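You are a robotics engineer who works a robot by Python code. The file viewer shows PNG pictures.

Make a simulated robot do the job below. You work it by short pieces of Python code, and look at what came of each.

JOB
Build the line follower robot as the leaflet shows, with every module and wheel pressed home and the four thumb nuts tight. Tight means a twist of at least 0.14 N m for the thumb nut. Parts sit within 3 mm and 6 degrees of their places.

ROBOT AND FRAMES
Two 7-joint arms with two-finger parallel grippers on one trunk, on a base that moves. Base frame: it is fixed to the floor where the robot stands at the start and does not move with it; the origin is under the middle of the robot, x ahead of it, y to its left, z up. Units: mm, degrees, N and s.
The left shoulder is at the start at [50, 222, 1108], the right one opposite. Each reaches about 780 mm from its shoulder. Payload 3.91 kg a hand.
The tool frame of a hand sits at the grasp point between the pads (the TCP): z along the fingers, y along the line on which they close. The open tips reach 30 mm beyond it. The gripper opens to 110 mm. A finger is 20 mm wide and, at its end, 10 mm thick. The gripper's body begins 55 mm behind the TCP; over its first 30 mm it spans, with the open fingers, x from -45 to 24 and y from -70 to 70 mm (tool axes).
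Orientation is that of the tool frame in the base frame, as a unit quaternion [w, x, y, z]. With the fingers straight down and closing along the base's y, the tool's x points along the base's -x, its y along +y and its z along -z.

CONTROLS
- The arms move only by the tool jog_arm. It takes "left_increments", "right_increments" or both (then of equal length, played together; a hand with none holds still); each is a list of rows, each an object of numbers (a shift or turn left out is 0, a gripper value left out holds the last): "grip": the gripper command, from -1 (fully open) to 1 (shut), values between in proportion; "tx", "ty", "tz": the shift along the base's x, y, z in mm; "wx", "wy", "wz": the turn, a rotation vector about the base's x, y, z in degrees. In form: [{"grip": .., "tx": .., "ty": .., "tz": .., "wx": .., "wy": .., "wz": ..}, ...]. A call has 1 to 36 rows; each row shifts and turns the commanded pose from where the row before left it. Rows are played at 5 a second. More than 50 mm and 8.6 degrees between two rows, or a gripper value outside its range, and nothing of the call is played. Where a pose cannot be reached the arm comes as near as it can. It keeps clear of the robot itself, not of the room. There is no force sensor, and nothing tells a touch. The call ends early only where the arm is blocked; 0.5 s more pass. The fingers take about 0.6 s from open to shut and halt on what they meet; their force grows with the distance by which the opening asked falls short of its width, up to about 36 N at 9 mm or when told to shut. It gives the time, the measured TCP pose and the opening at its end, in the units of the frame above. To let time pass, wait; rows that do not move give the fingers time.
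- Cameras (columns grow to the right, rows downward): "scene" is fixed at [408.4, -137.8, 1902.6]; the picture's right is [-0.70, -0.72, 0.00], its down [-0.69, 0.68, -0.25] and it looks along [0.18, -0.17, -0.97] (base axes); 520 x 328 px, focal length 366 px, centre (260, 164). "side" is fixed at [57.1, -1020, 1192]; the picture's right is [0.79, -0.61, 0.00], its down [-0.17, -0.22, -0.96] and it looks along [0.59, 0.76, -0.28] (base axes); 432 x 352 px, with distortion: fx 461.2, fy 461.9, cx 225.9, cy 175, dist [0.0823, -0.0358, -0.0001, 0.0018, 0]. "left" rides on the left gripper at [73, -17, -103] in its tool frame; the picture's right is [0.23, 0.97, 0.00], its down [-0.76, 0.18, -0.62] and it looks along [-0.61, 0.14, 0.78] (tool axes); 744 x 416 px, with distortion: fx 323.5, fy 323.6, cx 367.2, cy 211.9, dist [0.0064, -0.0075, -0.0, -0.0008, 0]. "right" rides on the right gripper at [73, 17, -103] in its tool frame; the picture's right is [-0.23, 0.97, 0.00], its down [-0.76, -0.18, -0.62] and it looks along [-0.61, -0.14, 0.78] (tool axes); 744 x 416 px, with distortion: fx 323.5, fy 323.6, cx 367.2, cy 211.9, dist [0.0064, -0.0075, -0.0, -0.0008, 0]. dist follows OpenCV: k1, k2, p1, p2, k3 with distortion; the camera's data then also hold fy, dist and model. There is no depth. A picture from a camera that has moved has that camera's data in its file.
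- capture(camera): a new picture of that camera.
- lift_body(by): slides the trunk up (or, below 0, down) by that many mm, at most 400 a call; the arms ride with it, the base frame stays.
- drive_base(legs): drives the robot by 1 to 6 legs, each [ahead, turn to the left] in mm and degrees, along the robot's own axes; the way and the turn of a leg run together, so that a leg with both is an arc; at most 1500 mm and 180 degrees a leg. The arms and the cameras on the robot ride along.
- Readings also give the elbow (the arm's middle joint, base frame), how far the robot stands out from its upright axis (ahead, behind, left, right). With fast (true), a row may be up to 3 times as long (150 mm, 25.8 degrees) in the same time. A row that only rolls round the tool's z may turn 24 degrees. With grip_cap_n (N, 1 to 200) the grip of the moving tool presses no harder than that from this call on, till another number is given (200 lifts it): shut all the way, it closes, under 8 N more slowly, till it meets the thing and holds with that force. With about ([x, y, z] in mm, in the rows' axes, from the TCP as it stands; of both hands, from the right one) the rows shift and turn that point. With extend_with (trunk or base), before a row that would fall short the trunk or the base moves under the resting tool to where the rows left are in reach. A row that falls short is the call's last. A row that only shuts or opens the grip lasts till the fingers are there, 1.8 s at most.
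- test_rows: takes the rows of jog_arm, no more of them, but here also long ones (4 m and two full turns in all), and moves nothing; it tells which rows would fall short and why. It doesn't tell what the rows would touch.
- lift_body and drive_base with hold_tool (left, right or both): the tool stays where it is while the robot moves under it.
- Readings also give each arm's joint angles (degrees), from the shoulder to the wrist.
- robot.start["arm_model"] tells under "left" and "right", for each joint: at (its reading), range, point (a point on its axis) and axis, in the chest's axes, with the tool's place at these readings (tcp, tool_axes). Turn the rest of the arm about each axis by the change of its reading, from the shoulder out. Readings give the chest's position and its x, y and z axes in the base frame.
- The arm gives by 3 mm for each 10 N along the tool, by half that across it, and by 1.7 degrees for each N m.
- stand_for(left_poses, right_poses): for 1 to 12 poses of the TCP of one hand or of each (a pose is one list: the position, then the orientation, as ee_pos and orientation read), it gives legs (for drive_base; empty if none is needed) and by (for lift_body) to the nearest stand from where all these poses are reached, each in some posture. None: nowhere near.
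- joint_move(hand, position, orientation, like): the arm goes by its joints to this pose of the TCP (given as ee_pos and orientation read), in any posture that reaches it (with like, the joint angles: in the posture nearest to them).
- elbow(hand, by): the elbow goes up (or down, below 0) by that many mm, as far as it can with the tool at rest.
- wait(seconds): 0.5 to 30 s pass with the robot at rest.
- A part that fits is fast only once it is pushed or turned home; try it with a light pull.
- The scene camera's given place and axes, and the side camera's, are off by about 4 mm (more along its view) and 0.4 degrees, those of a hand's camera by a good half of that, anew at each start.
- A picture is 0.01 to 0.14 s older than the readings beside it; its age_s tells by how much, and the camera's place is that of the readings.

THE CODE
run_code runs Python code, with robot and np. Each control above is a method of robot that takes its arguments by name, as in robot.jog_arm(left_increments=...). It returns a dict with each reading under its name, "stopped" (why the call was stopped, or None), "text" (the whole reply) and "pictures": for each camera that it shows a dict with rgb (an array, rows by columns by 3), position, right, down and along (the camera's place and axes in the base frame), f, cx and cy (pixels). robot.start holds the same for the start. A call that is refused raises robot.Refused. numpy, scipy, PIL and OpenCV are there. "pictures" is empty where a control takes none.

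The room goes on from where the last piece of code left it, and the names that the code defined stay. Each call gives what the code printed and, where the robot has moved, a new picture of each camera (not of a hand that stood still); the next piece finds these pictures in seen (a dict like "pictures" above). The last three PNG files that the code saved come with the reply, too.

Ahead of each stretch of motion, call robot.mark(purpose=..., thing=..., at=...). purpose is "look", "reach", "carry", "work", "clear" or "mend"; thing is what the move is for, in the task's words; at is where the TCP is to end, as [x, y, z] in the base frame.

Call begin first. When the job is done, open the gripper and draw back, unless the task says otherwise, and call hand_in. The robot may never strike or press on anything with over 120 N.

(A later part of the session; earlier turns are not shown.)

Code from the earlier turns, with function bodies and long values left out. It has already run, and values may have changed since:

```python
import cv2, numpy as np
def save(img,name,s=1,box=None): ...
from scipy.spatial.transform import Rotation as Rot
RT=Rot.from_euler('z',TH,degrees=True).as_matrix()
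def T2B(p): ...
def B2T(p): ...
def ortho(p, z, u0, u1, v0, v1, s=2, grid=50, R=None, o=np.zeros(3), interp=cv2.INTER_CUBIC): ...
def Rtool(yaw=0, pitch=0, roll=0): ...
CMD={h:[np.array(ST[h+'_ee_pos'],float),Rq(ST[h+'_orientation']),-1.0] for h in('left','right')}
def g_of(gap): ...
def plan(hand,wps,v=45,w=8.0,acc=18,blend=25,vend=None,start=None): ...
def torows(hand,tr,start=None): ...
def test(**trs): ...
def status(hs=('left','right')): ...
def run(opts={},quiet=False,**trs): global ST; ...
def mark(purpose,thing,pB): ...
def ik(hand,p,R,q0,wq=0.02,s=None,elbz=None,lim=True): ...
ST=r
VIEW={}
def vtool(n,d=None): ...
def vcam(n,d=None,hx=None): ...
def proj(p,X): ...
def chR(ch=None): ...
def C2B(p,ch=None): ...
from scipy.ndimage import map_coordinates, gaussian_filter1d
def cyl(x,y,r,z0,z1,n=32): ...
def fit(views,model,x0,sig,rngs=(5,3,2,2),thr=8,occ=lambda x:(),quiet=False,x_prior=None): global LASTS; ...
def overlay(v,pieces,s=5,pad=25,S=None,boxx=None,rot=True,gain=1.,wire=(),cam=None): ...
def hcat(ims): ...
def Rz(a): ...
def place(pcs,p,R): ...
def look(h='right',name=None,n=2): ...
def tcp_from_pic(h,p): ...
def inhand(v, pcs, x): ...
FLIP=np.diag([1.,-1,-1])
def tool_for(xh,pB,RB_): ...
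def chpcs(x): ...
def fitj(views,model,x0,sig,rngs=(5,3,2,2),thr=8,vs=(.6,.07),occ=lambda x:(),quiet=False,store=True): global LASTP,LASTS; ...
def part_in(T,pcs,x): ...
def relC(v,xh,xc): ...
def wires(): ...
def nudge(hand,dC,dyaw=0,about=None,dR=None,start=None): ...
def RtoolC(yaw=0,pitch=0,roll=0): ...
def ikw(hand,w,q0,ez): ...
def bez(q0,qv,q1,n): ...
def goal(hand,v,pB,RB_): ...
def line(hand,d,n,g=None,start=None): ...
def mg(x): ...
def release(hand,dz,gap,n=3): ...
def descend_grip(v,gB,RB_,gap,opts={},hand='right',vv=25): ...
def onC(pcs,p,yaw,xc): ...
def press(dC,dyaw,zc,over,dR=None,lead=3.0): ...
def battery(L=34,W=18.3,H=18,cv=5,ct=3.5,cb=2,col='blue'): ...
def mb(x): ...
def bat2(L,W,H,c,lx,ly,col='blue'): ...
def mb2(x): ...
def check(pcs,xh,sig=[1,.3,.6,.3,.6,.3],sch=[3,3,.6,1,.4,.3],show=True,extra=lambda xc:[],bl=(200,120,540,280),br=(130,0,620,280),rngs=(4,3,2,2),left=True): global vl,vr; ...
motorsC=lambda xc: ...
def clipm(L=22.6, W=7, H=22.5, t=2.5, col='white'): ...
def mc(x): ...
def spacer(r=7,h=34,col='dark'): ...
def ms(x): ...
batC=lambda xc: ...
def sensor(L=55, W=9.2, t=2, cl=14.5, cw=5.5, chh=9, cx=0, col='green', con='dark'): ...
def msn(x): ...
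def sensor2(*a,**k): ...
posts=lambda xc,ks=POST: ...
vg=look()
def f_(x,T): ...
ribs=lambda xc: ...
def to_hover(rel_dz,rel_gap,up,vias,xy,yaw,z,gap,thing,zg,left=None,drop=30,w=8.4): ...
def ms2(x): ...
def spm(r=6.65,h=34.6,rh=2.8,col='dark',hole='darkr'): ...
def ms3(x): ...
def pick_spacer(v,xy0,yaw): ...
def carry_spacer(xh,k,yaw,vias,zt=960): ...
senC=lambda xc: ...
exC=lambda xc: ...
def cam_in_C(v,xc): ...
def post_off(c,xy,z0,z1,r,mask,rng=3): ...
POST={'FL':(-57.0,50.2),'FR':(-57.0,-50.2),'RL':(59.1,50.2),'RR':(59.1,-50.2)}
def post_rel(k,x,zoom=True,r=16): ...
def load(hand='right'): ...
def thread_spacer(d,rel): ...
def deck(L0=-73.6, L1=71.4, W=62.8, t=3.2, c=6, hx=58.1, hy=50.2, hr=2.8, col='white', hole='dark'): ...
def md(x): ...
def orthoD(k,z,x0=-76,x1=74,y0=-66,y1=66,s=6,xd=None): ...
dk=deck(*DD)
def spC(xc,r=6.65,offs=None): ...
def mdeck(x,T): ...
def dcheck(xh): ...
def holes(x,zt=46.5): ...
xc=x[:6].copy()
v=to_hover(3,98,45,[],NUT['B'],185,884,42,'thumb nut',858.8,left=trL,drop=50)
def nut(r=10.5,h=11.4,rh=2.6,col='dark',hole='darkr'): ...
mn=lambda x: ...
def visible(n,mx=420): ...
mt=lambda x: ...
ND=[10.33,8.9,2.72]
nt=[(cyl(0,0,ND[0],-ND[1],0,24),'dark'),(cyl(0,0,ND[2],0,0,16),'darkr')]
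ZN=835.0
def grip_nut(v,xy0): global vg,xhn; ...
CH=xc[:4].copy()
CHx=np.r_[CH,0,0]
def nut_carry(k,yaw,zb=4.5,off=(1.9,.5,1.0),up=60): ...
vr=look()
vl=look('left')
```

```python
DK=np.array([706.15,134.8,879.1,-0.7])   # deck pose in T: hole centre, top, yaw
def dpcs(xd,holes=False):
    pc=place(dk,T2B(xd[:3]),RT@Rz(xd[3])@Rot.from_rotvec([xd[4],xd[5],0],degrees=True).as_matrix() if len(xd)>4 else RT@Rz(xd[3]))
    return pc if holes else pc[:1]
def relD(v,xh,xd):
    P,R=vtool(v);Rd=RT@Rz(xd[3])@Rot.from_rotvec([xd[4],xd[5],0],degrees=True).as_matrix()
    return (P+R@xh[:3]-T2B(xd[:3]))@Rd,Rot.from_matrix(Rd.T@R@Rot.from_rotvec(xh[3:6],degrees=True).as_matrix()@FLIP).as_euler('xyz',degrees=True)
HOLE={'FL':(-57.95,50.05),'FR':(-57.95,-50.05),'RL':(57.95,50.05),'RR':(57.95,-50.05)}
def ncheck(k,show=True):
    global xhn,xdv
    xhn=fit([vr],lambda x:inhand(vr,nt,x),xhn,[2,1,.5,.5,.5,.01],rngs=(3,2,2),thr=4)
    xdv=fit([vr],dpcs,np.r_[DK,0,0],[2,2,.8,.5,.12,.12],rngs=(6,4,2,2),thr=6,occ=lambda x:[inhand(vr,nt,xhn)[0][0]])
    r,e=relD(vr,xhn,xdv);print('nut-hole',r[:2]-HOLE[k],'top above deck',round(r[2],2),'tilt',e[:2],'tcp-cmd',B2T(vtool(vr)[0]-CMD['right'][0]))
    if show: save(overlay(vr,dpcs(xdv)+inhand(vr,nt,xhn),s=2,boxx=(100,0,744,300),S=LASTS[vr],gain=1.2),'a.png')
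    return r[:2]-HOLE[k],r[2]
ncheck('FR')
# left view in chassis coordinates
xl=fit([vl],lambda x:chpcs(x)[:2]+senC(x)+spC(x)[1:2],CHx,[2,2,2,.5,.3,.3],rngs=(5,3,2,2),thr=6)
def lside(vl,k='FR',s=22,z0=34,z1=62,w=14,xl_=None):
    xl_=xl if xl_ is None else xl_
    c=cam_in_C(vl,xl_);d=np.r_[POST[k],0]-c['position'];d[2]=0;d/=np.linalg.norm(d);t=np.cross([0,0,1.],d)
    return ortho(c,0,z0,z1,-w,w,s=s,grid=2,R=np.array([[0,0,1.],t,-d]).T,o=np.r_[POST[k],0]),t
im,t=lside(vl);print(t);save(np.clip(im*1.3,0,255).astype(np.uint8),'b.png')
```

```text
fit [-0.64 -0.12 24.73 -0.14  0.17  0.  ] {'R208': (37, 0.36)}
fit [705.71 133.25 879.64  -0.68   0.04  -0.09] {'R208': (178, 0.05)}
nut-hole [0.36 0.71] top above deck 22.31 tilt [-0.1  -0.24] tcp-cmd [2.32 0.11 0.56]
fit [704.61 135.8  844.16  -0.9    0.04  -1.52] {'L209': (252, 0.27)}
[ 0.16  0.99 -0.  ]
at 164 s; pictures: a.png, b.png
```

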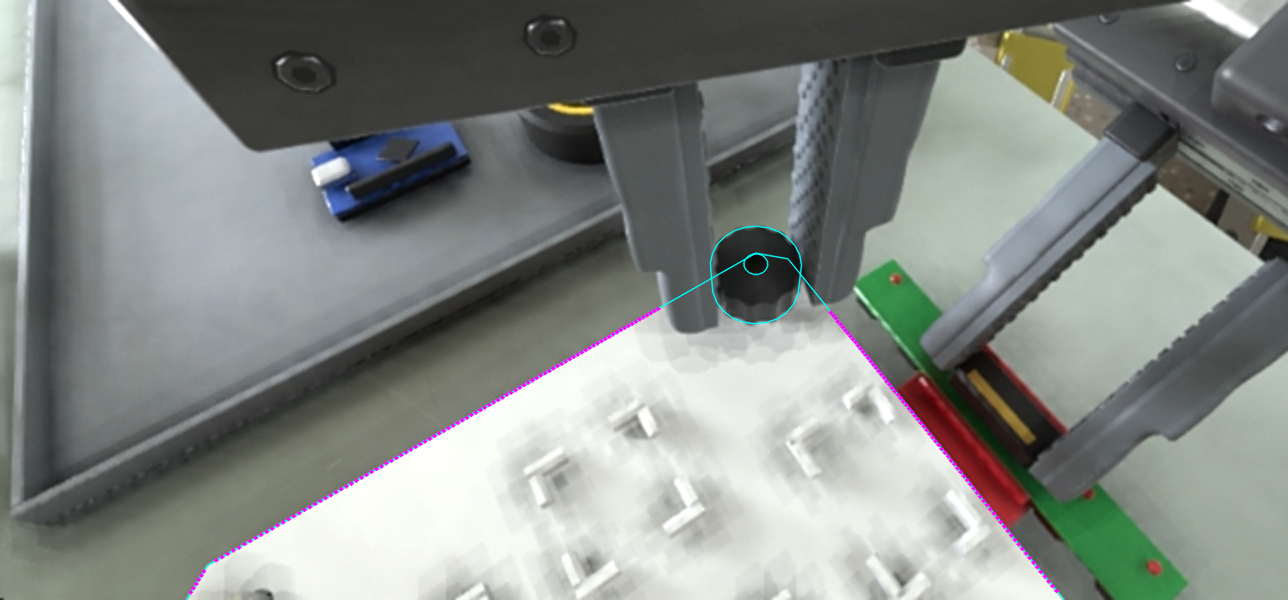

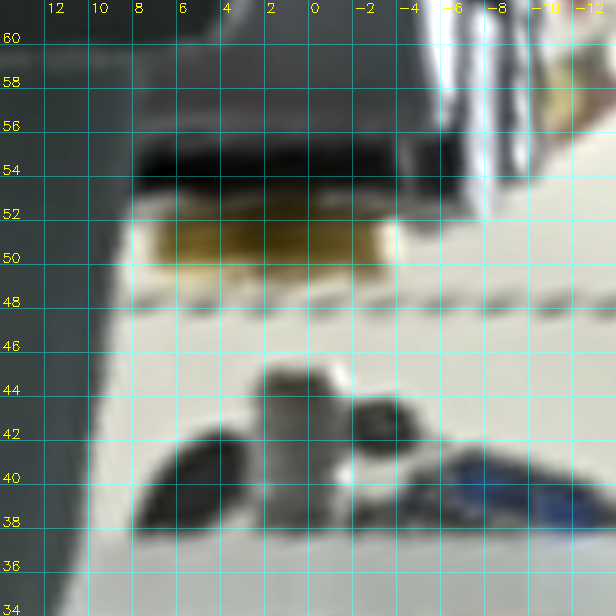

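```python
def seton(dxy,dz):
    p1,R1_=nudge('right',(dxy[0],dxy[1],-1.5));g=CMD['right'][2]
    tr=[(p1,R1_,g)]*2;tr+=line('right',(0,0,-(dz-1.5)),3,start=tr[-1])
    return run(right=tr)
seton((-0.4,-1.2),6.6)
vr=look();vl=look('left')
ncheck('FR')
im,t=lside(vl);save(np.clip(im*1.3,0,255).astype(np.uint8),'b.png')
```

```text
right T [648.27  85.31 920.7 ] read-cmd [3.2  1.52 1.3 ] rot [ 0.15 -0.17  0.06] gap 19.6 q [79.3, 49.4, -74.8, 101.5, 84.5, -98.2, -163.0]
fit [-0.83 -0.14 25.06 -0.17  0.26  0.  ] {'R210': (40, 0.35)}
fit [706.5  134.94 880.08  -0.74   0.04  -0.12] {'R210': (179, 0.05)}
nut-hole [-0.47 -0.88] top above deck 16.0 tilt [-0.13 -0.36] tcp-cmd [2.7  1.64 1.57]
at 165 s; pictures: scene, right, side, a.png, b.png
```

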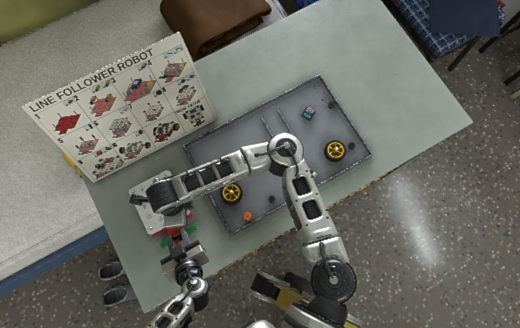

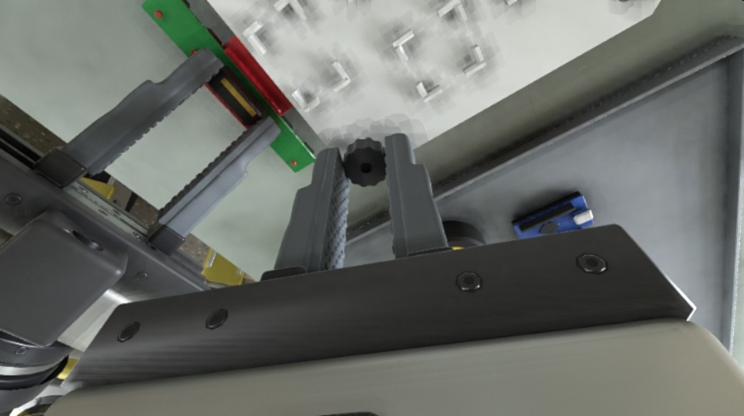

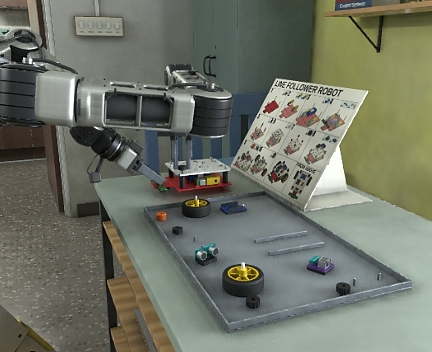

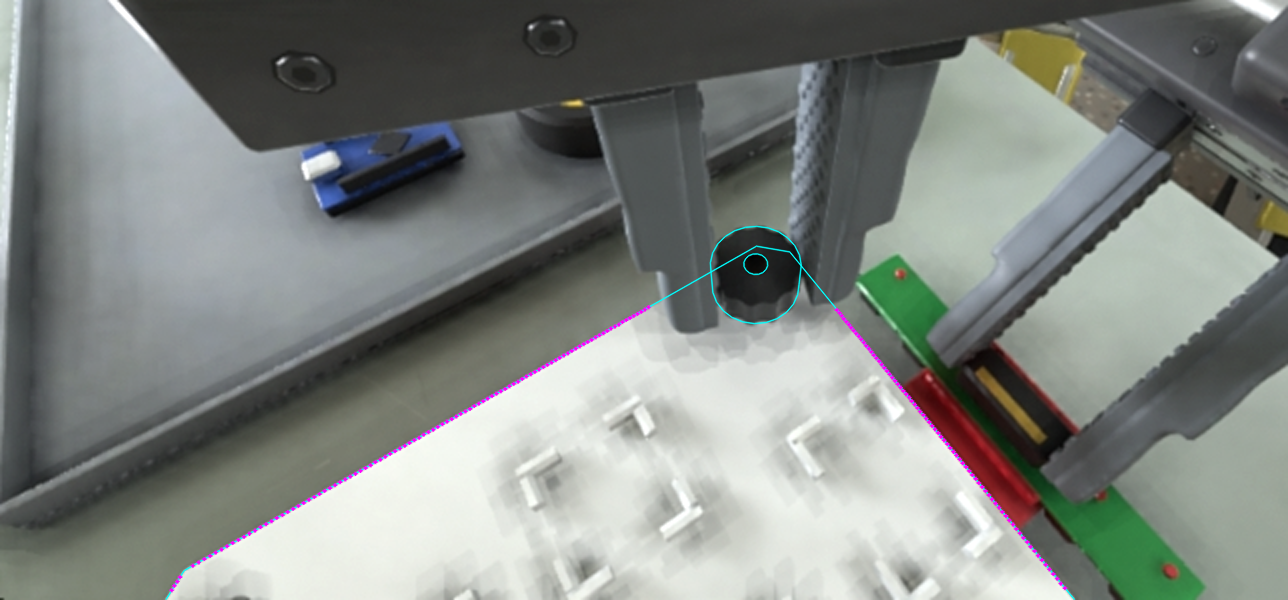

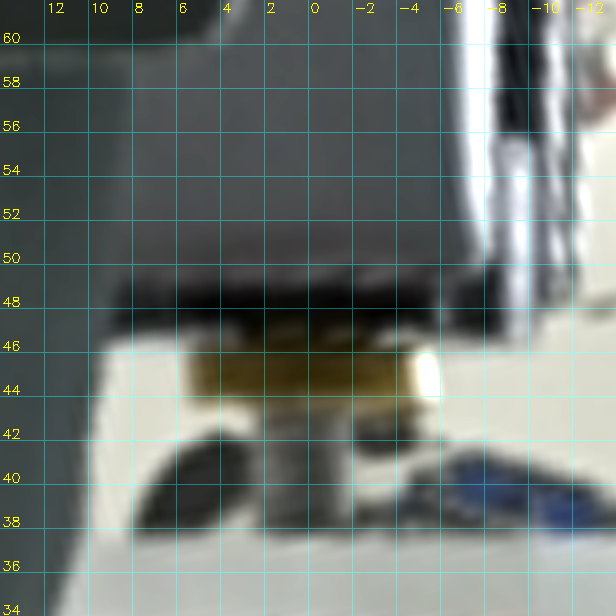

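```python
def roll(deg,start=None,g=None,step=23.9,hand='right'):
    p,R,g0=CMD[hand] if start is None else start;g=g0 if g is None else g
    n=int(np.ceil(abs(deg)/step+.45));w=np.ones(n);w[0]=w[-1]=min(1,max(.45,(abs(deg)/step-(n-2))/2)) if n>2 else 1
    a=np.cumsum(w)/w.sum()*deg
    assert np.abs(np.diff(np.r_[0,a])).max()<24
    return [(p,R@Rot.from_rotvec([0,0,t],degrees=True).as_matrix(),g) for t in a]   # + = clockwise seen from above
print(B2T(CMD['right'][1][:,2]))
tr=line('right',(0,0,-1.8),1);tr+=roll(326,start=tr[-1])
print(len(tr),test(right=tr)['text'])
print(torows('right',tr)[:4])
```

```text
[ 0.  0. -1.]
16 every row is in reach
[{'tx': 0.0, 'ty': 0.0, 'tz': -1.7999999999999545, 'wx': 0.0, 'wy': 0.0, 'wz': 0.0, 'grip': 1.0}, {'tx': 0.0, 'ty': 0.0, 'tz': 0.0, 'wx': 0.0, 'wy': 0.0, 'wz': -10.553956834532375, 'grip': 1.0}, {'tx': 0.0, 'ty': 0.0, 'tz': 0.0, 'wx': 0.0, 'wy': 0.0, 'wz': -23.453237410071942, 'grip': 1.0}, {'tx': 0.0, 'ty': 0.0, 'tz': 0.0, 'wx': 0.0, 'wy': 0.0, 'wz': -23.453237410071953, 'grip': 1.0}]
at 165 s; pictures: scene, side
```

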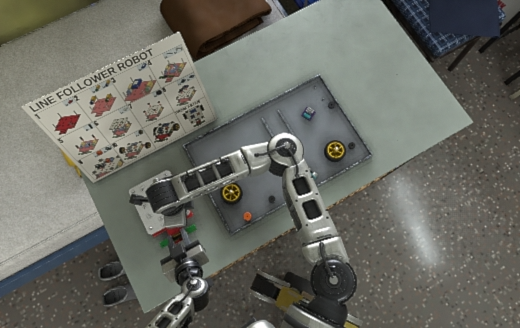

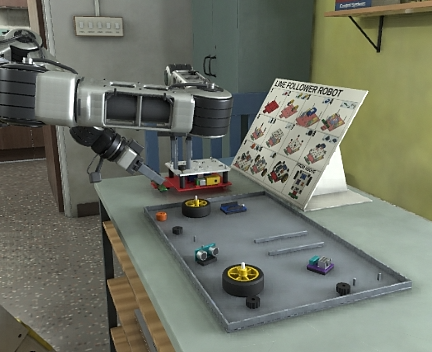

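```python
mark('work','thumb nut',CMD['right'][0]+[0,0,-2])
run(right=tr)
vr=look();vl=look('left')
im,t=lside(vl);save(np.clip(im*1.3,0,255).astype(np.uint8),'b.png')
ncheck('FR')
```

```text
right T [647.    84.25 917.7 ] read-cmd [1.93 0.47 0.1 ] rot [0.   0.   0.24] gap 19.6 q [69.6, 47.1, -62.8, 101.5, 78.6, -104.4, 161.7]
fit [-0.87 -0.14 25.27 -0.18  0.17  0.  ] {'R212': (40, 0.26)}
fit [706.35 132.92 879.37  -1.1   -0.09  -0.17] {'R212': (227, 0.05)}
nut-hole [-0.02 -0.59] top above deck 12.94 tilt [-0.02 -0.26] tcp-cmd [ 2.25  0.54 -0.12]
at 169 s; pictures: scene, right, side, b.png, a.png
```

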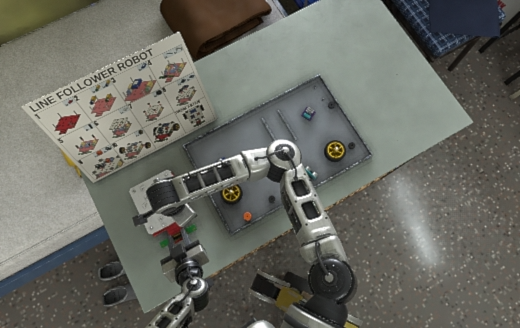

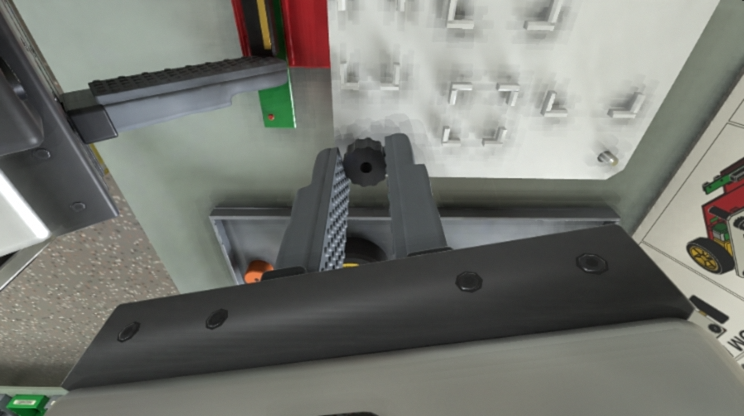

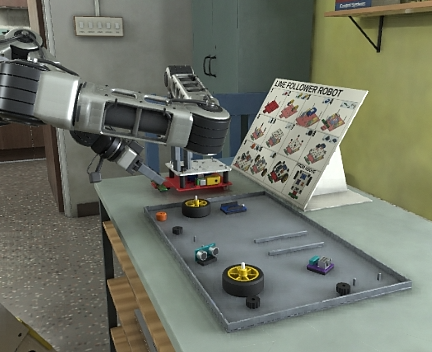

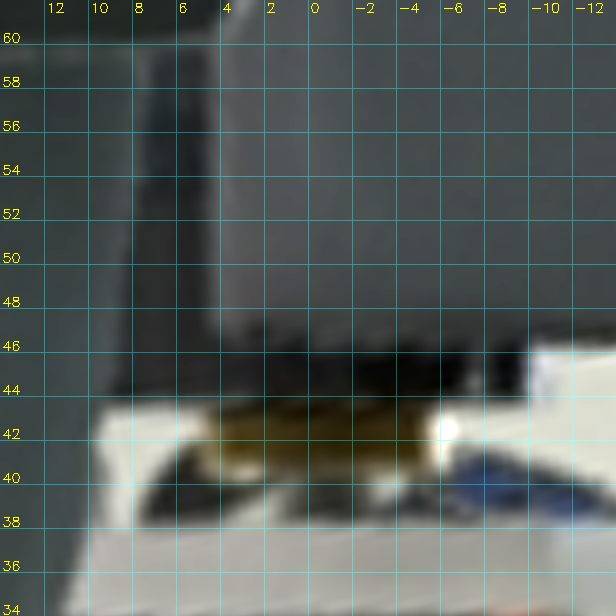

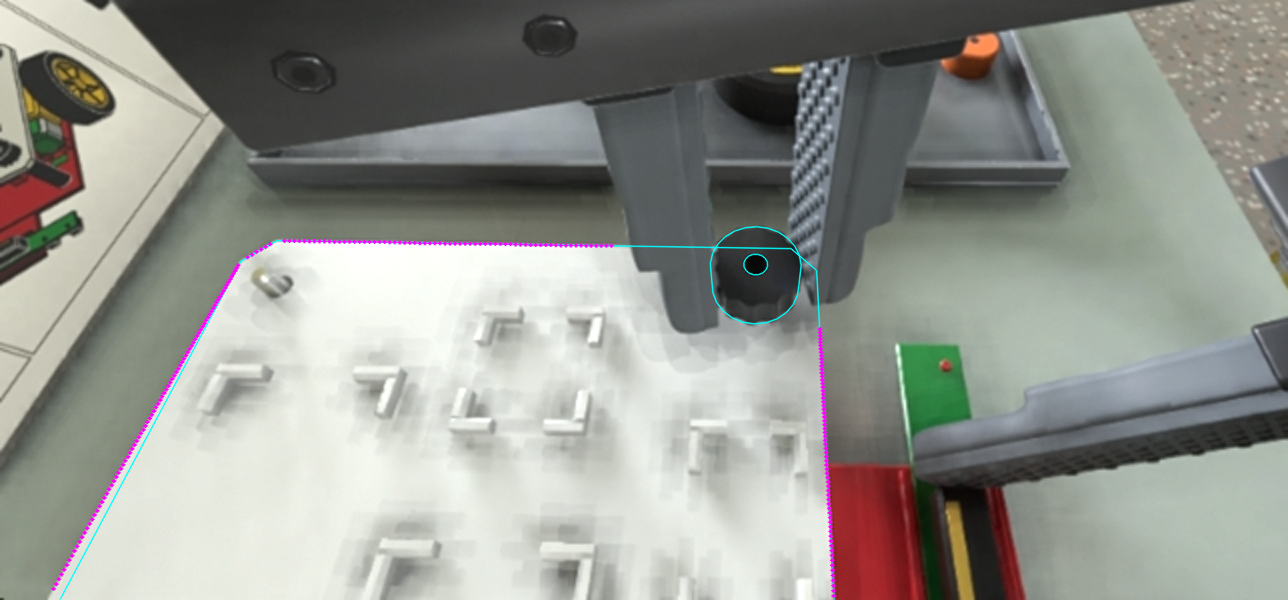

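```python
def rewind(deg,dxy=(0,0),dz=0,gap=30):
    p,R,g=CMD['right'];go_=g_of(gap)
    tr=[(p,R,go_)]
    tr+=roll(-deg,start=tr[-1])
    if dz or np.any(dxy): tr+=[(tr[-1][0]+chR()@np.array([dxy[0],dxy[1],dz]),tr[-1][1],go_)]
    tr+=[(tr[-1][0],tr[-1][1],1.0)]
    return run(right=tr)
rewind(326)
vr=look();vl=look('left')
im,t=lside(vl);save(np.clip(im*1.3,0,255).astype(np.uint8),'b.png')
xhn[:3]=[-.3,0,24.5]
ncheck('FR',show=False)
save(overlay(vr,[],s=10,boxx=(325,120,410,205),gain=2.0),'a.png')
```

```text
right T [648.15  85.79 919.3 ] read-cmd [3.07 2.01 1.7 ] rot [ 0.08 -0.09 -0.04] gap 20.0 q [78.9, 49.4, -74.8, 101.5, 84.2, -97.9, -163.1]
fit [-0.98  0.05 26.17 -0.33  0.08  0.  ] {'R214': (44, 0.42)}
fit [706.97 132.43 879.97  -1.13   0.03  -0.1 ] {'R214': (177, 0.04)}
nut-hole [-0.53 -0.23] top above deck 13.32 tilt [-0.28 -0.12] tcp-cmd [2.69 0.41 1.73]
at 174 s; pictures: scene, right, side, b.png, a.png
```

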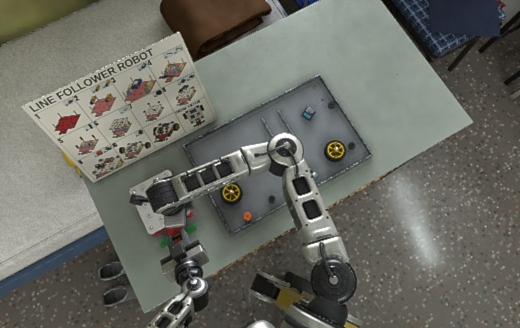

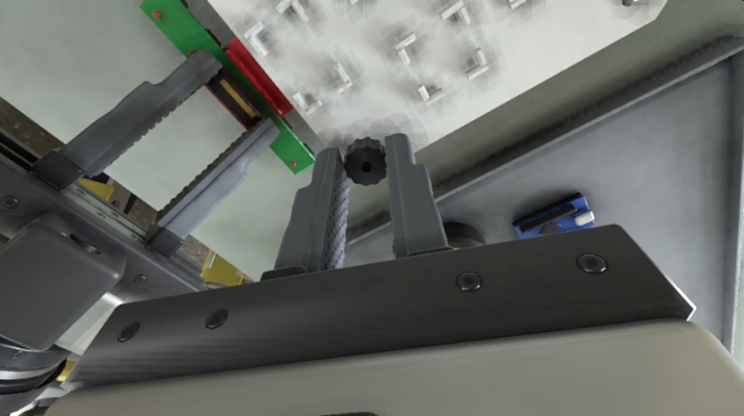

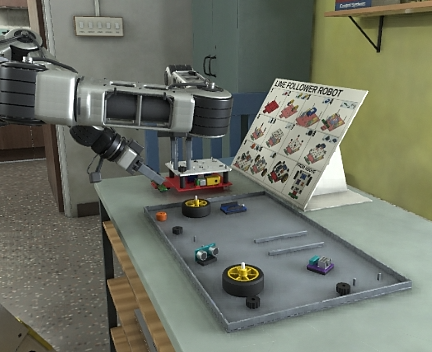

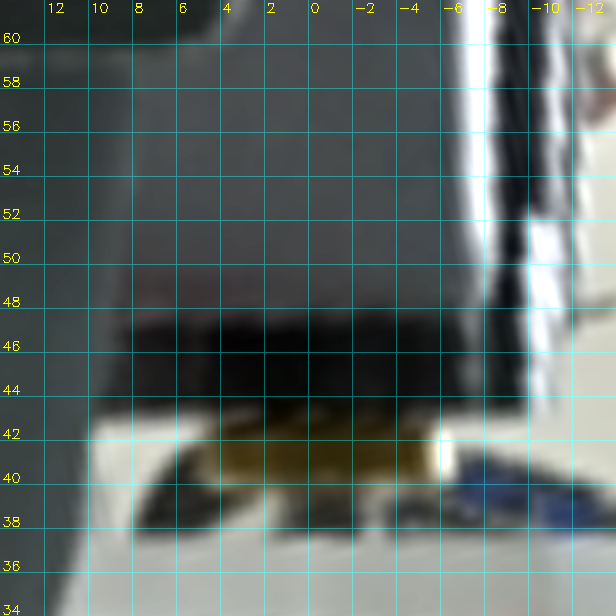

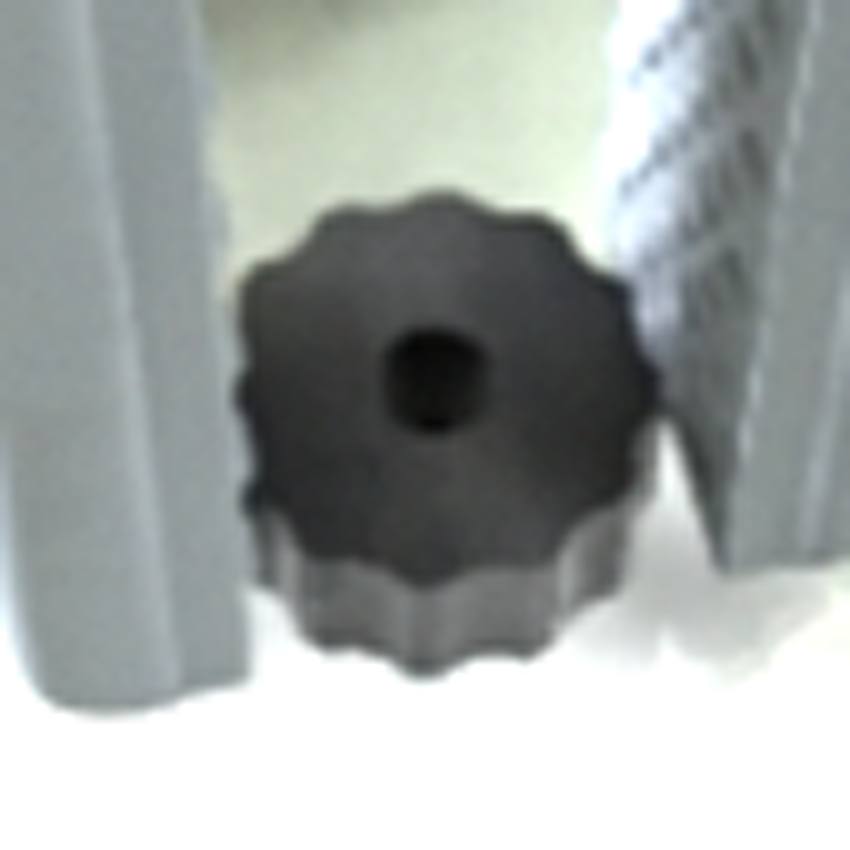

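```python
def lobes(v,xh):
    """phase of the 12 lobes in the tool frame (deg, mod 30), from the far rim"""
    P,R=vtool(v);c=vcam(v);im=VIEW[v]['rgb'].astype(float).mean(2)
    th=np.radians(np.arange(135,255,1.));rr=np.arange(9.6,11.1,.15)
    X=P+(xh[:3]+np.stack([np.cos(th)[:,None]*rr,np.sin(th)[:,None]*rr,0*th[:,None]*rr],-1).reshape(-1,3))@R.T
    uv=proj(c,X);s=map_coordinates(im,[uv[:,1],uv[:,0]],order=1).reshape(len(th),-1).mean(1)
    t=(th-th.mean());A=np.c_[np.ones_like(t),t,t*t,t**3,np.cos(12*th),np.sin(12*th)];k=np.linalg.lstsq(A,-s,rcond=None)[0]
    return round(np.degrees(np.arctan2(k[5],k[4]))/12%30,1),round(np.hypot(k[4],k[5]),1)
for k in('R207','R208','R210','R212','R214'):
    xx=fit([k],lambda x:inhand(k,nt,x),[-.3,0,24.5,0,0,0],[2,1,.5,.5,.5,.01],rngs=(4,3,2,2),thr=4,quiet=True);print(k,xx[:3],lobes(k,xx))
tr=line('right',(0,0,-1.6),1);tr+=roll(326,start=tr[-1])
run(right=tr)
vr=look();vl=look('left')
im,t=lside(vl);save(np.clip(im*1.3,0,255).astype(np.uint8),'b.png')
ncheck('FR',show=False);print(lobes(vr,xhn))
save(overlay(vr,[],s=10,boxx=(325,120,410,205),gain=2.0),'a.png')
```

```text
R207 [-0.41 -0.01 24.45] (np.float64(20.7), np.float64(9.2))
R208 [-0.71 -0.14 24.87] (np.float64(19.2), np.float64(15.5))
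R210 [-0.73 -0.12 24.9 ] (np.float64(19.4), np.float64(15.7))
R212 [-0.66 -0.09 24.93] (np.float64(17.9), np.float64(11.0))
R214 [-1.04  0.04 26.27] (np.float64(15.8), np.float64(17.2))
right T [647.87  84.89 917.8 ] read-cmd [2.79 1.11 1.8 ] rot [0.37 0.18 0.08] gap 19.8 q [70.0, 47.3, -62.8, 101.5, 79.0, -104.0, 161.9]
fit [-0.98 -0.02 26.19 -0.42 -0.02  0.  ] {'R216': (44, 0.37)}
fit [707.62 133.01 879.01  -1.19   0.41  -0.13] {'R216': (225, 0.06)}
nut-hole [-0.24 -0.19] top above deck 12.88 tilt [-0.16 -0.03] tcp-cmd [3.15 0.89 1.59]
(np.float64(15.3), np.float64(10.3))
at 177 s; pictures: scene, right, side, b.png, a.png
```

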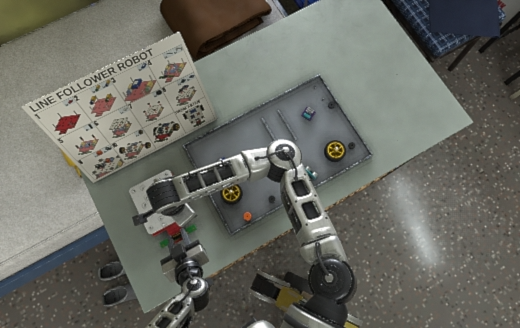

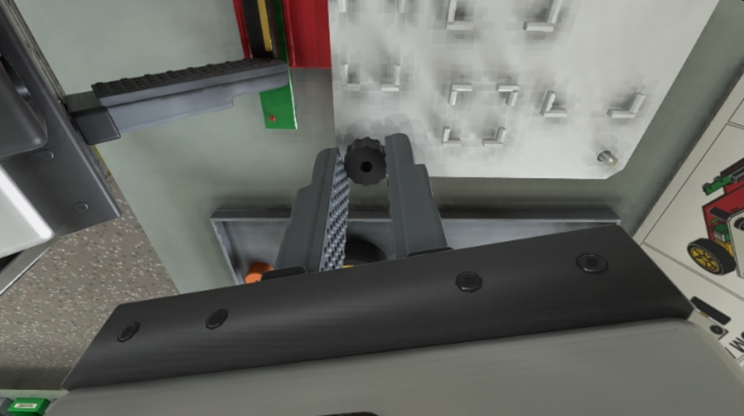

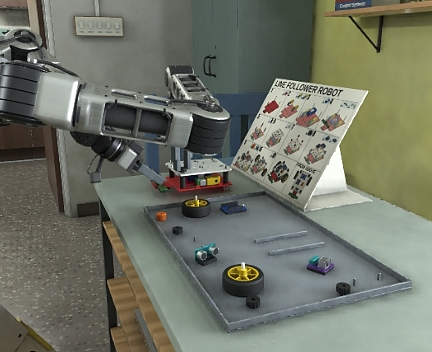

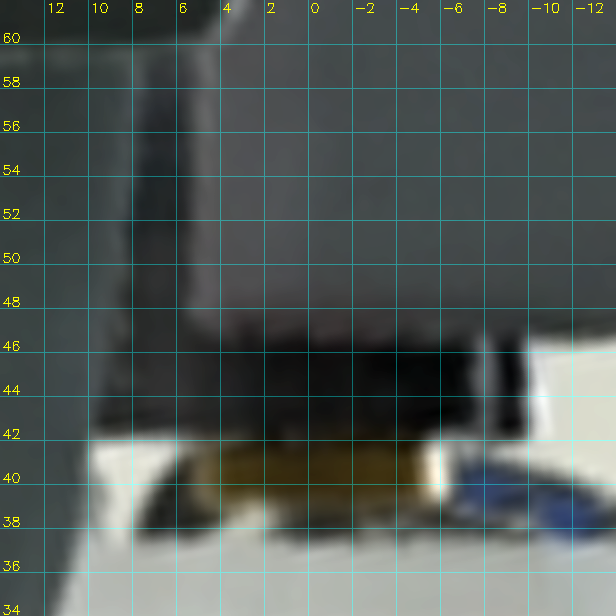

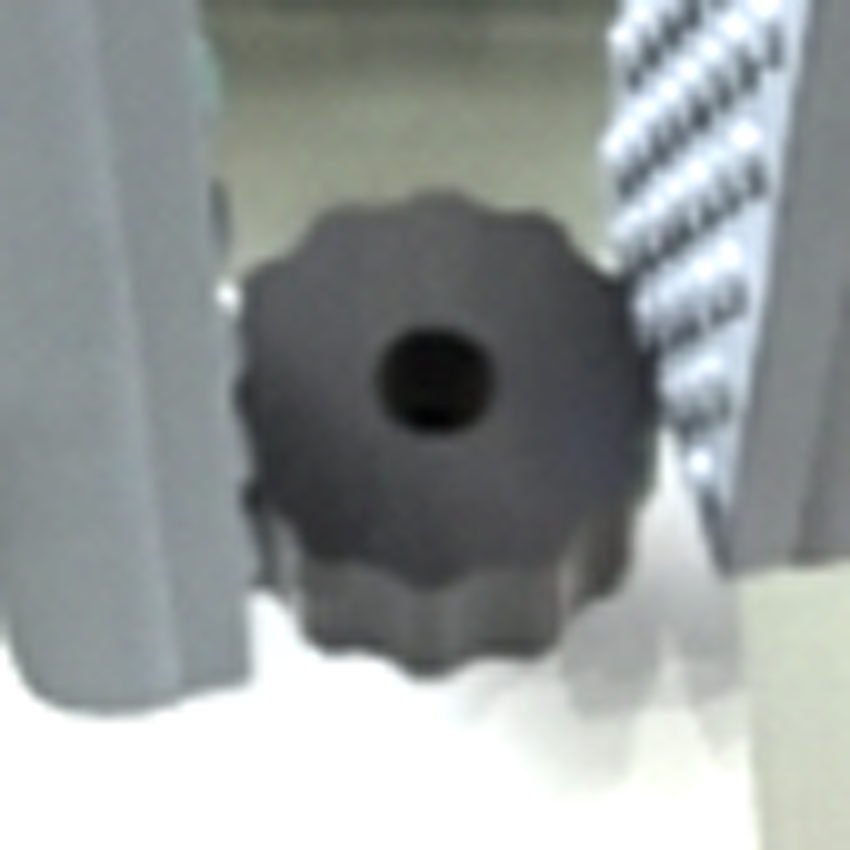

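```python
def stroke(deg,dz=0.):
    tr=line('right',(0,0,-dz),1) if dz else []
    tr+=roll(deg,start=tr[-1] if tr else None);return run(right=tr,quiet=True)
def nlook(k,left=True,im=True):
    global vr,vl
    vr=look();xhn[:3]=[-.5,0,25.3];r=ncheck(k,show=False);print(vr,'lobes',lobes(vr,xhn),'gap',ST['right_finger_gap'],'j7',ST['right_joint angles'][6])
    out=[overlay(vr,[],s=6,boxx=(325,120,410,205),gain=2.0)]
    if left:
        vl=look('left');out.append(np.clip(lside(vl,k,s=18)[0]*1.3,0,255).astype(np.uint8))
    return hcat(out)
rewind(330);a=nlook('FR')
stroke(337);b=nlook('FR')
rewind(337,dz=0);c=nlook('FR')
stroke(337,.7);d=nlook('FR')
save(np.vstack([a,b]),'a.png');save(np.vstack([c,d]),'b.png');status()
```

```text
right T [647.1   86.24 918.4 ] read-cmd [2.03 2.46 2.4 ] rot [-0.08 -0.08  0.27] gap 19.7 q [79.1, 49.4, -75.0, 101.5, 84.3, -98.0, -167.2]
fit [-0.12 -0.04 25.4  -0.47  0.02  0.  ] {'R218': (42, 0.41)}
fit [706.51 134.64 880.18  -1.06   0.03  -0.11] {'R218': (176, 0.06)}
nut-hole [-0.56 -0.35] top above deck 12.38 tilt [-0.46  0.1 ] tcp-cmd [2.02 1.67 1.82]
R218 lobes (np.float64(15.1), np.float64(16.5)) gap 19.7 j7 -167.2
fit [-0.17 -0.08 25.45 -0.52 -0.02  0.  ] {'R220': (41, 0.4)}
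fit [706.01 133.82 880.26  -1.16  -0.05  -0.08] {'R220': (216, 0.06)}
nut-hole [-0.38 -0.18] top above deck 11.97 tilt [-0.36  0.25] tcp-cmd [1.68 1.31 1.64]
R220 lobes (np.float64(14.5), np.float64(9.7)) gap 19.4 j7 168.9
right T [648.26  84.17 918.3 ] read-cmd [3.19 0.38 2.3 ] rot [-0.24  0.09  0.11] gap 20.1 q [79.4, 49.4, -75.3, 101.3, 84.6, -98.0, -167.2]
fit [-1.1  -0.28 28.14 -0.66  0.07  0.  ] {'R222': (42, 0.4)}
fit [707.1  132.58 879.83  -1.22   0.03  -0.11] {'R222': (177, 0.05)}
nut-hole [-0.89 -0.83] top above deck 10.71 tilt [-0.54  0.2 ] tcp-cmd [2.72 0.25 2.54]
R222 lobes (np.float64(20.7), np.float64(16.7)) gap 20.1 j7 -167.2
fit [-0.55 -0.04 27.18 -0.75  0.08  0.  ] {'R224': (42, 0.36)}
fit [706.22 132.99 879.86  -1.3    0.21  -0.1 ] {'R224': (217, 0.07)}
nut-hole [-0.25 -0.42] top above deck 10.94 tilt [-0.77 -0.01] tcp-cmd [1.73 0.51 2.39]
R224 lobes (np.float64(21.0), np.float64(11.2)) gap 20.1 j7 168.9
left T [580.78 136.46 872.2 ] read-cmd [-0.09  0.96  0.47] rot [ 0.22 -0.05  0.23] gap 28.8 q [104.1, -7.5, -124.4, 101.7, 33.0, -50.4, 110.0]
right T [647.02  84.98 917.7 ] read-cmd [1.94 1.19 2.4 ] rot [ 0.09 -0.07  0.1 ] gap 20.1 q [69.7, 47.3, -62.6, 101.8, 78.7, -104.2, 168.9]
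at 195 s; pictures: scene, right, side, a.png, b.png
```

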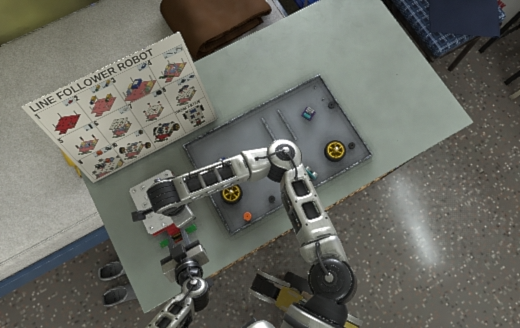

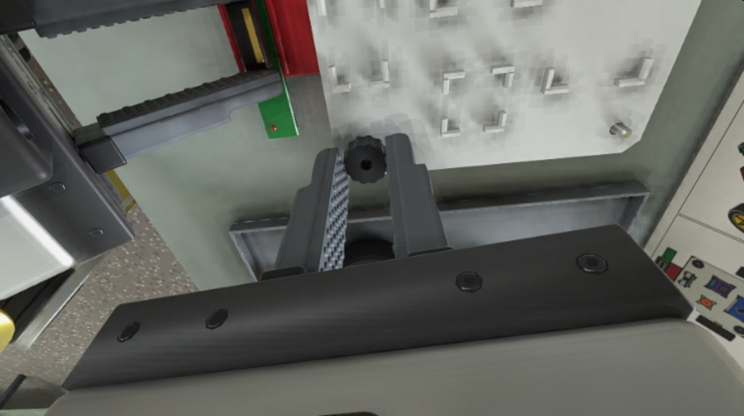

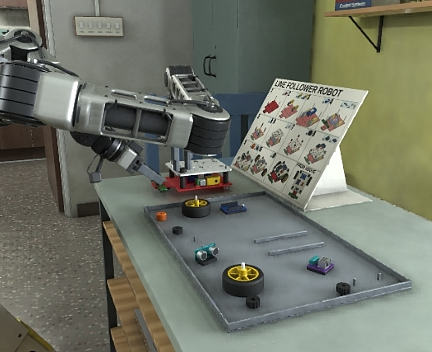

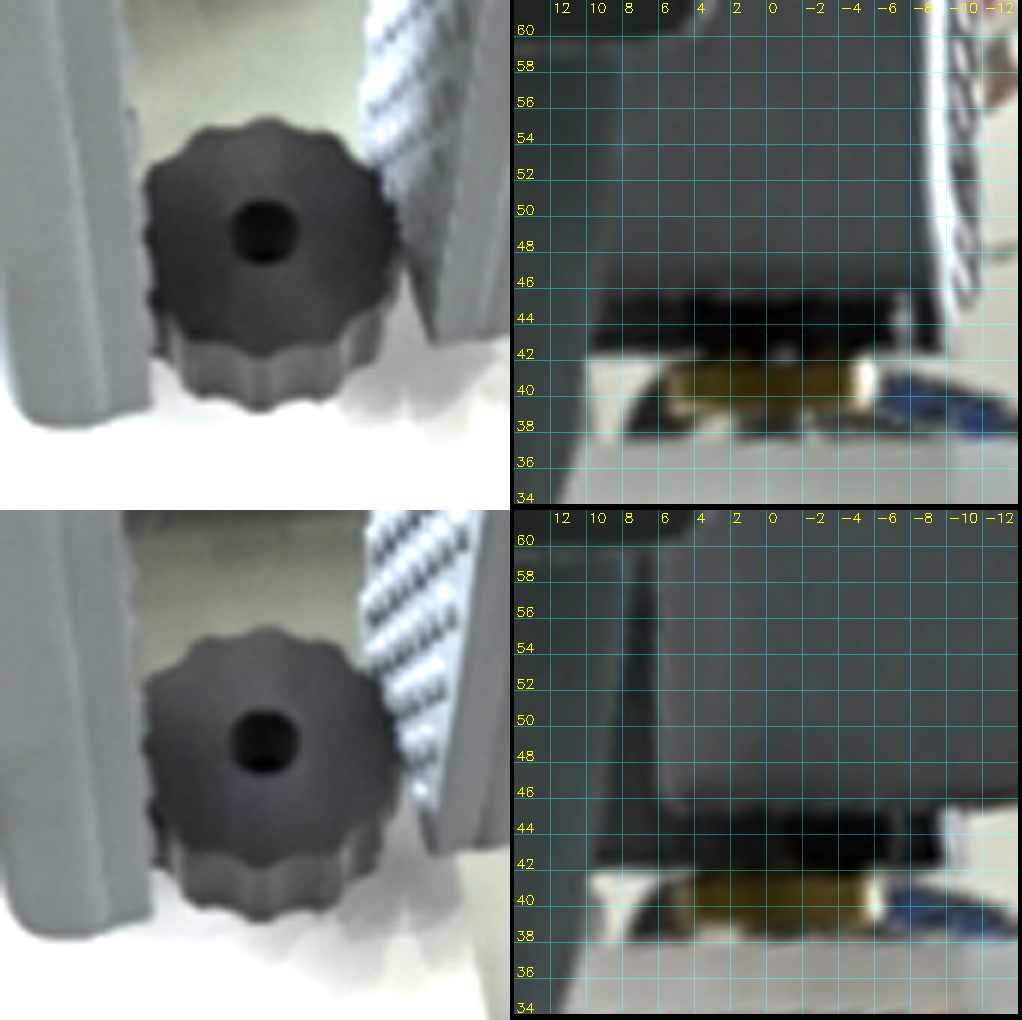

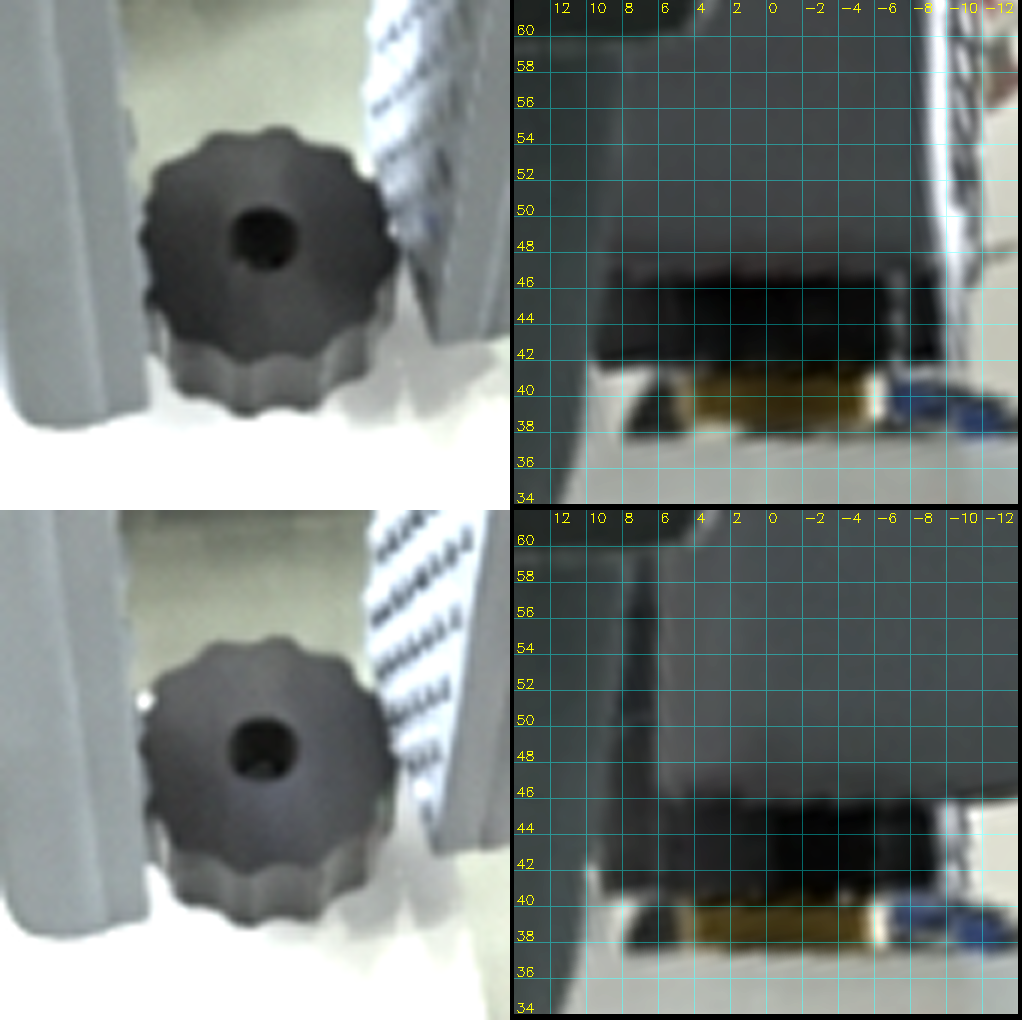

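```python
def twist():
    """hand's yaw against the deck, minus the commanded yaw"""
    P,R=vtool(vr);y=lambda R:np.degrees(np.arctan2(*(-(RT.T@R)[:2,0])[::-1]))
    return round((y(R)-y(CMD['right'][1])+180)%360-180,2),round(xdv[3],2)
rewind(210,dz=-2.4);ims=[nlook('FR')];print(twist())
for i in range(2):
    stroke(47);ims.append(nlook('FR'));print(twist())
save(np.vstack(ims),'a.png')
```

```text
right T [646.03  84.41 914.  ] read-cmd [0.96 0.62 1.1 ] rot [-0.22 -0.29  0.46] gap 19.9 q [76.1, 48.9, -71.4, 101.6, 82.4, -99.8, -40.5]
fit [-1.31 -0.21 25.22 -0.79  0.03  0.  ] {'R226': (42, 0.44)}
fit [706.11 132.95 879.55  -1.2   -0.01  -0.03] {'R226': (296, 0.07)}
nut-hole [-0.91  1.74] top above deck 9.73 tilt [-0.79 -0.34] tcp-cmd [1.68 1.03 1.58]
R226 lobes (np.float64(21.6), np.float64(15.8)) gap 19.9 j7 -40.5
(np.float64(0.41), np.float64(-1.2))
fit [-1.38 -0.26 25.34 -0.78  0.02  0.  ] {'R228': (40, 0.52)}
fit [706.29 132.38 879.22  -1.39  -0.02   0.01] {'R228': (124, 0.06)}
nut-hole [0.54 1.88] top above deck 9.36 tilt [-0.66 -0.04] tcp-cmd [2.08 0.56 1.04]
R228 lobes (np.float64(21.6), np.float64(23.9)) gap 19.5 j7 6.6
(np.float64(-0.12), np.float64(-1.39))
fit [-1.42 -0.43 25.35 -0.84  0.16  0.  ] {'R230': (35, 0.54)}
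fit [705.95 132.57 879.68  -1.14   0.02   0.02] {'R230': (99, 0.06)}
nut-hole [1.57 0.91] top above deck 9.07 tilt [-0.73 -0.18] tcp-cmd [2.1  0.42 1.19]
R230 lobes (np.float64(21.5), np.float64(22.5)) gap 19.5 j7 53.2
(np.float64(0.23), np.float64(-1.14))
at 200 s; pictures: scene, right, side, a.png
```

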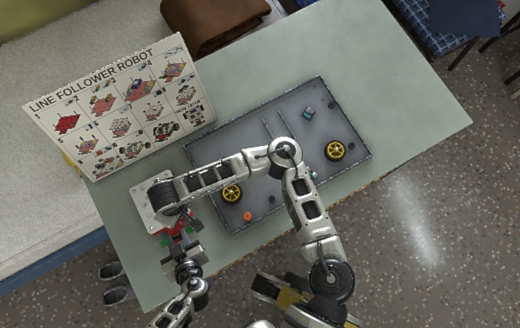

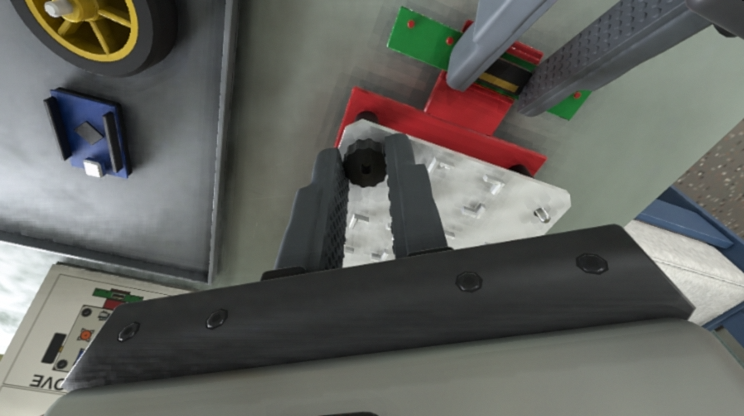

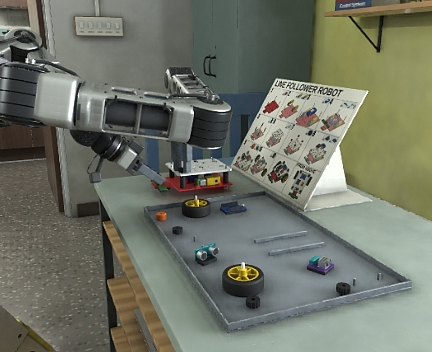

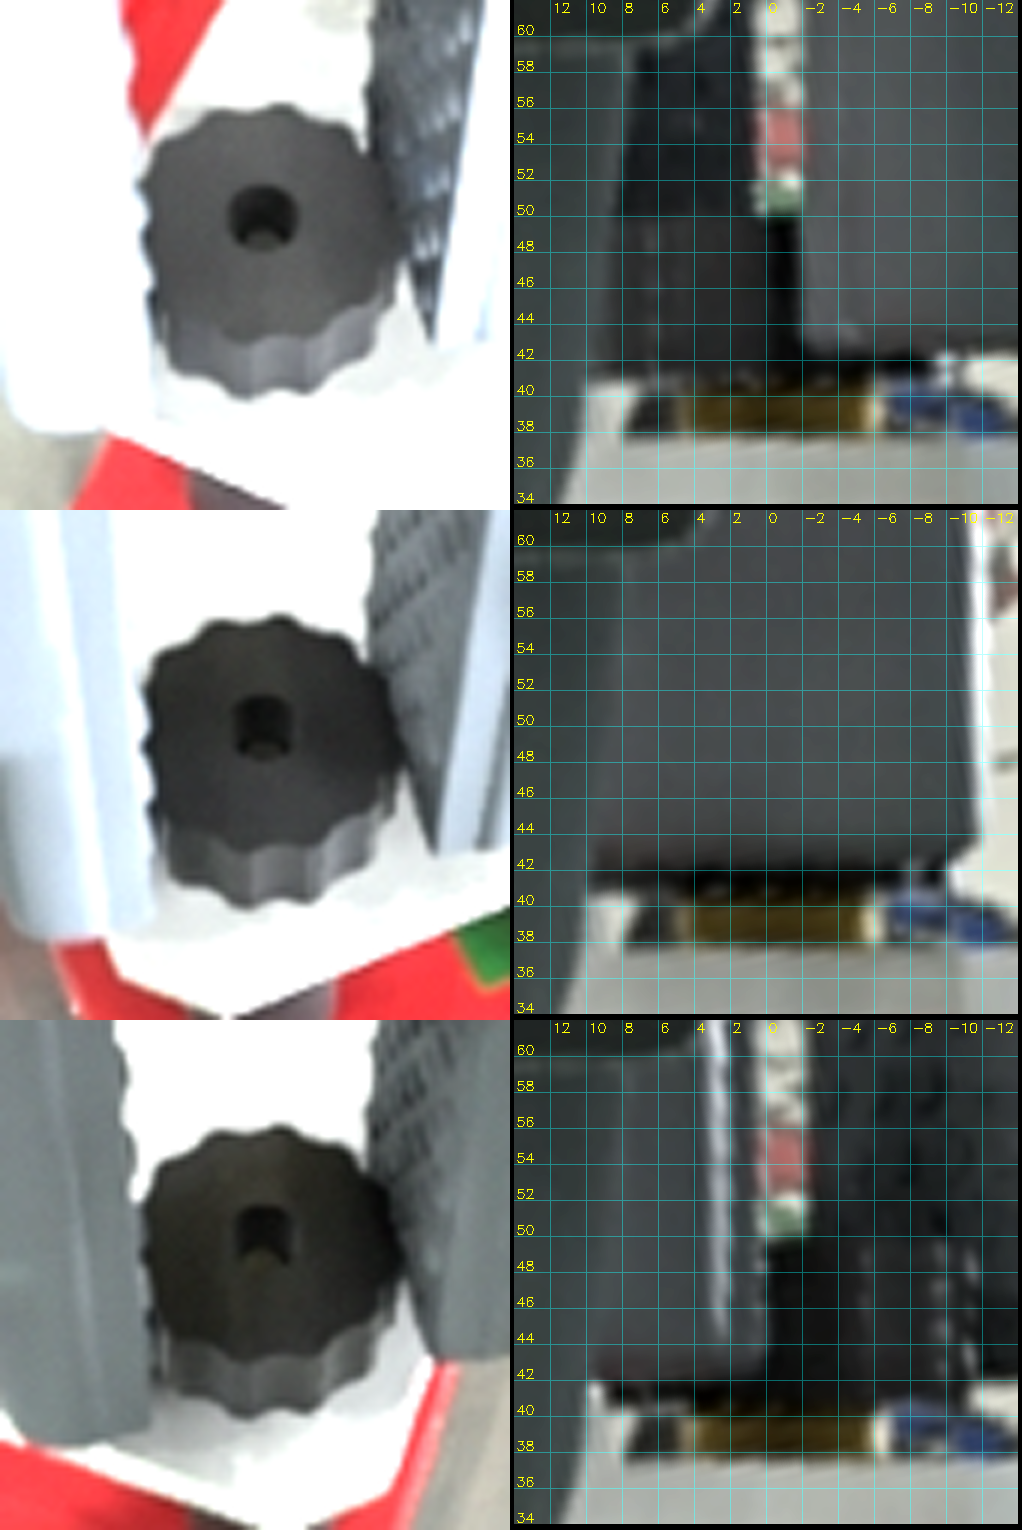

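```python
def nlook(k,left=True,top=None):
    global vr,vl,xhn,xdv
    vr=look()
    xdv=fit([vr],dpcs,np.r_[DK,0,0],[2,2,.8,.5,.12,.12],rngs=(6,4,2,2),thr=6,occ=lambda x:[inhand(vr,nt,xhn)[0][0]],quiet=True)
    P,R=vtool(vr);h=B2T(P)[2]-xdv[2]
    xhn=fit([vr],lambda x:inhand(vr,nt,x),[-.3,0,h-(12 if top is None else top),0,0,0],[2,1,.3,.3,.3,.01],rngs=(5,3,2,2),thr=4,quiet=True)
    r,e=relD(vr,xhn,xdv)
    print(vr,'deck',xdv.round(2),'tips above deck',round(h-30,2),'in hand',xhn[:3].round(2),'nut-hole',(r[:2]-HOLE[k]).round(2),'lobes',*lobes(vr,xhn),'gap',ST['right_finger_gap'],'j7',ST['right_joint angles'][6],'twist',twist()[0])
    out=[overlay(vr,[],s=6,boxx=(325,120,410,205),gain=2.0)]
    if left:
        vl=look('left');out.append(np.clip(lside(vl,k,s=18)[0]*1.3,0,255).astype(np.uint8))
    return hcat(out)
ims=[nlook('FR')]
for i in range(2):
    stroke(47);ims.append(nlook('FR'))
save(np.vstack(ims),'a.png')
```

```text
R232 deck [705.95 132.56 879.68  -1.14   0.02   0.02] tips above deck 4.41 in hand [ 0.18  0.15 22.66] nut-hole [-0.09  0.53] lobes 22.4 19.2 gap 19.5 j7 53.2 twist 0.23
R234 deck [705.84 131.39 879.37  -2.26  -0.    -0.01] tips above deck 4.51 in hand [ 1.39  0.13 22.61] nut-hole [-0.2   0.28] lobes 14.9 13.6 gap 19.4 j7 100.0 twist 0.36
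R236 deck [706.43 132.19 879.96  -2.95  -0.07   0.03] tips above deck 4.38 in hand [ 1.17 -0.18 24.27] nut-hole [ 0.14 -0.99] lobes 26.0 9.5 gap 20.1 j7 146.6 twist 0.26
at 203 s; pictures: scene, right, side, a.png
```

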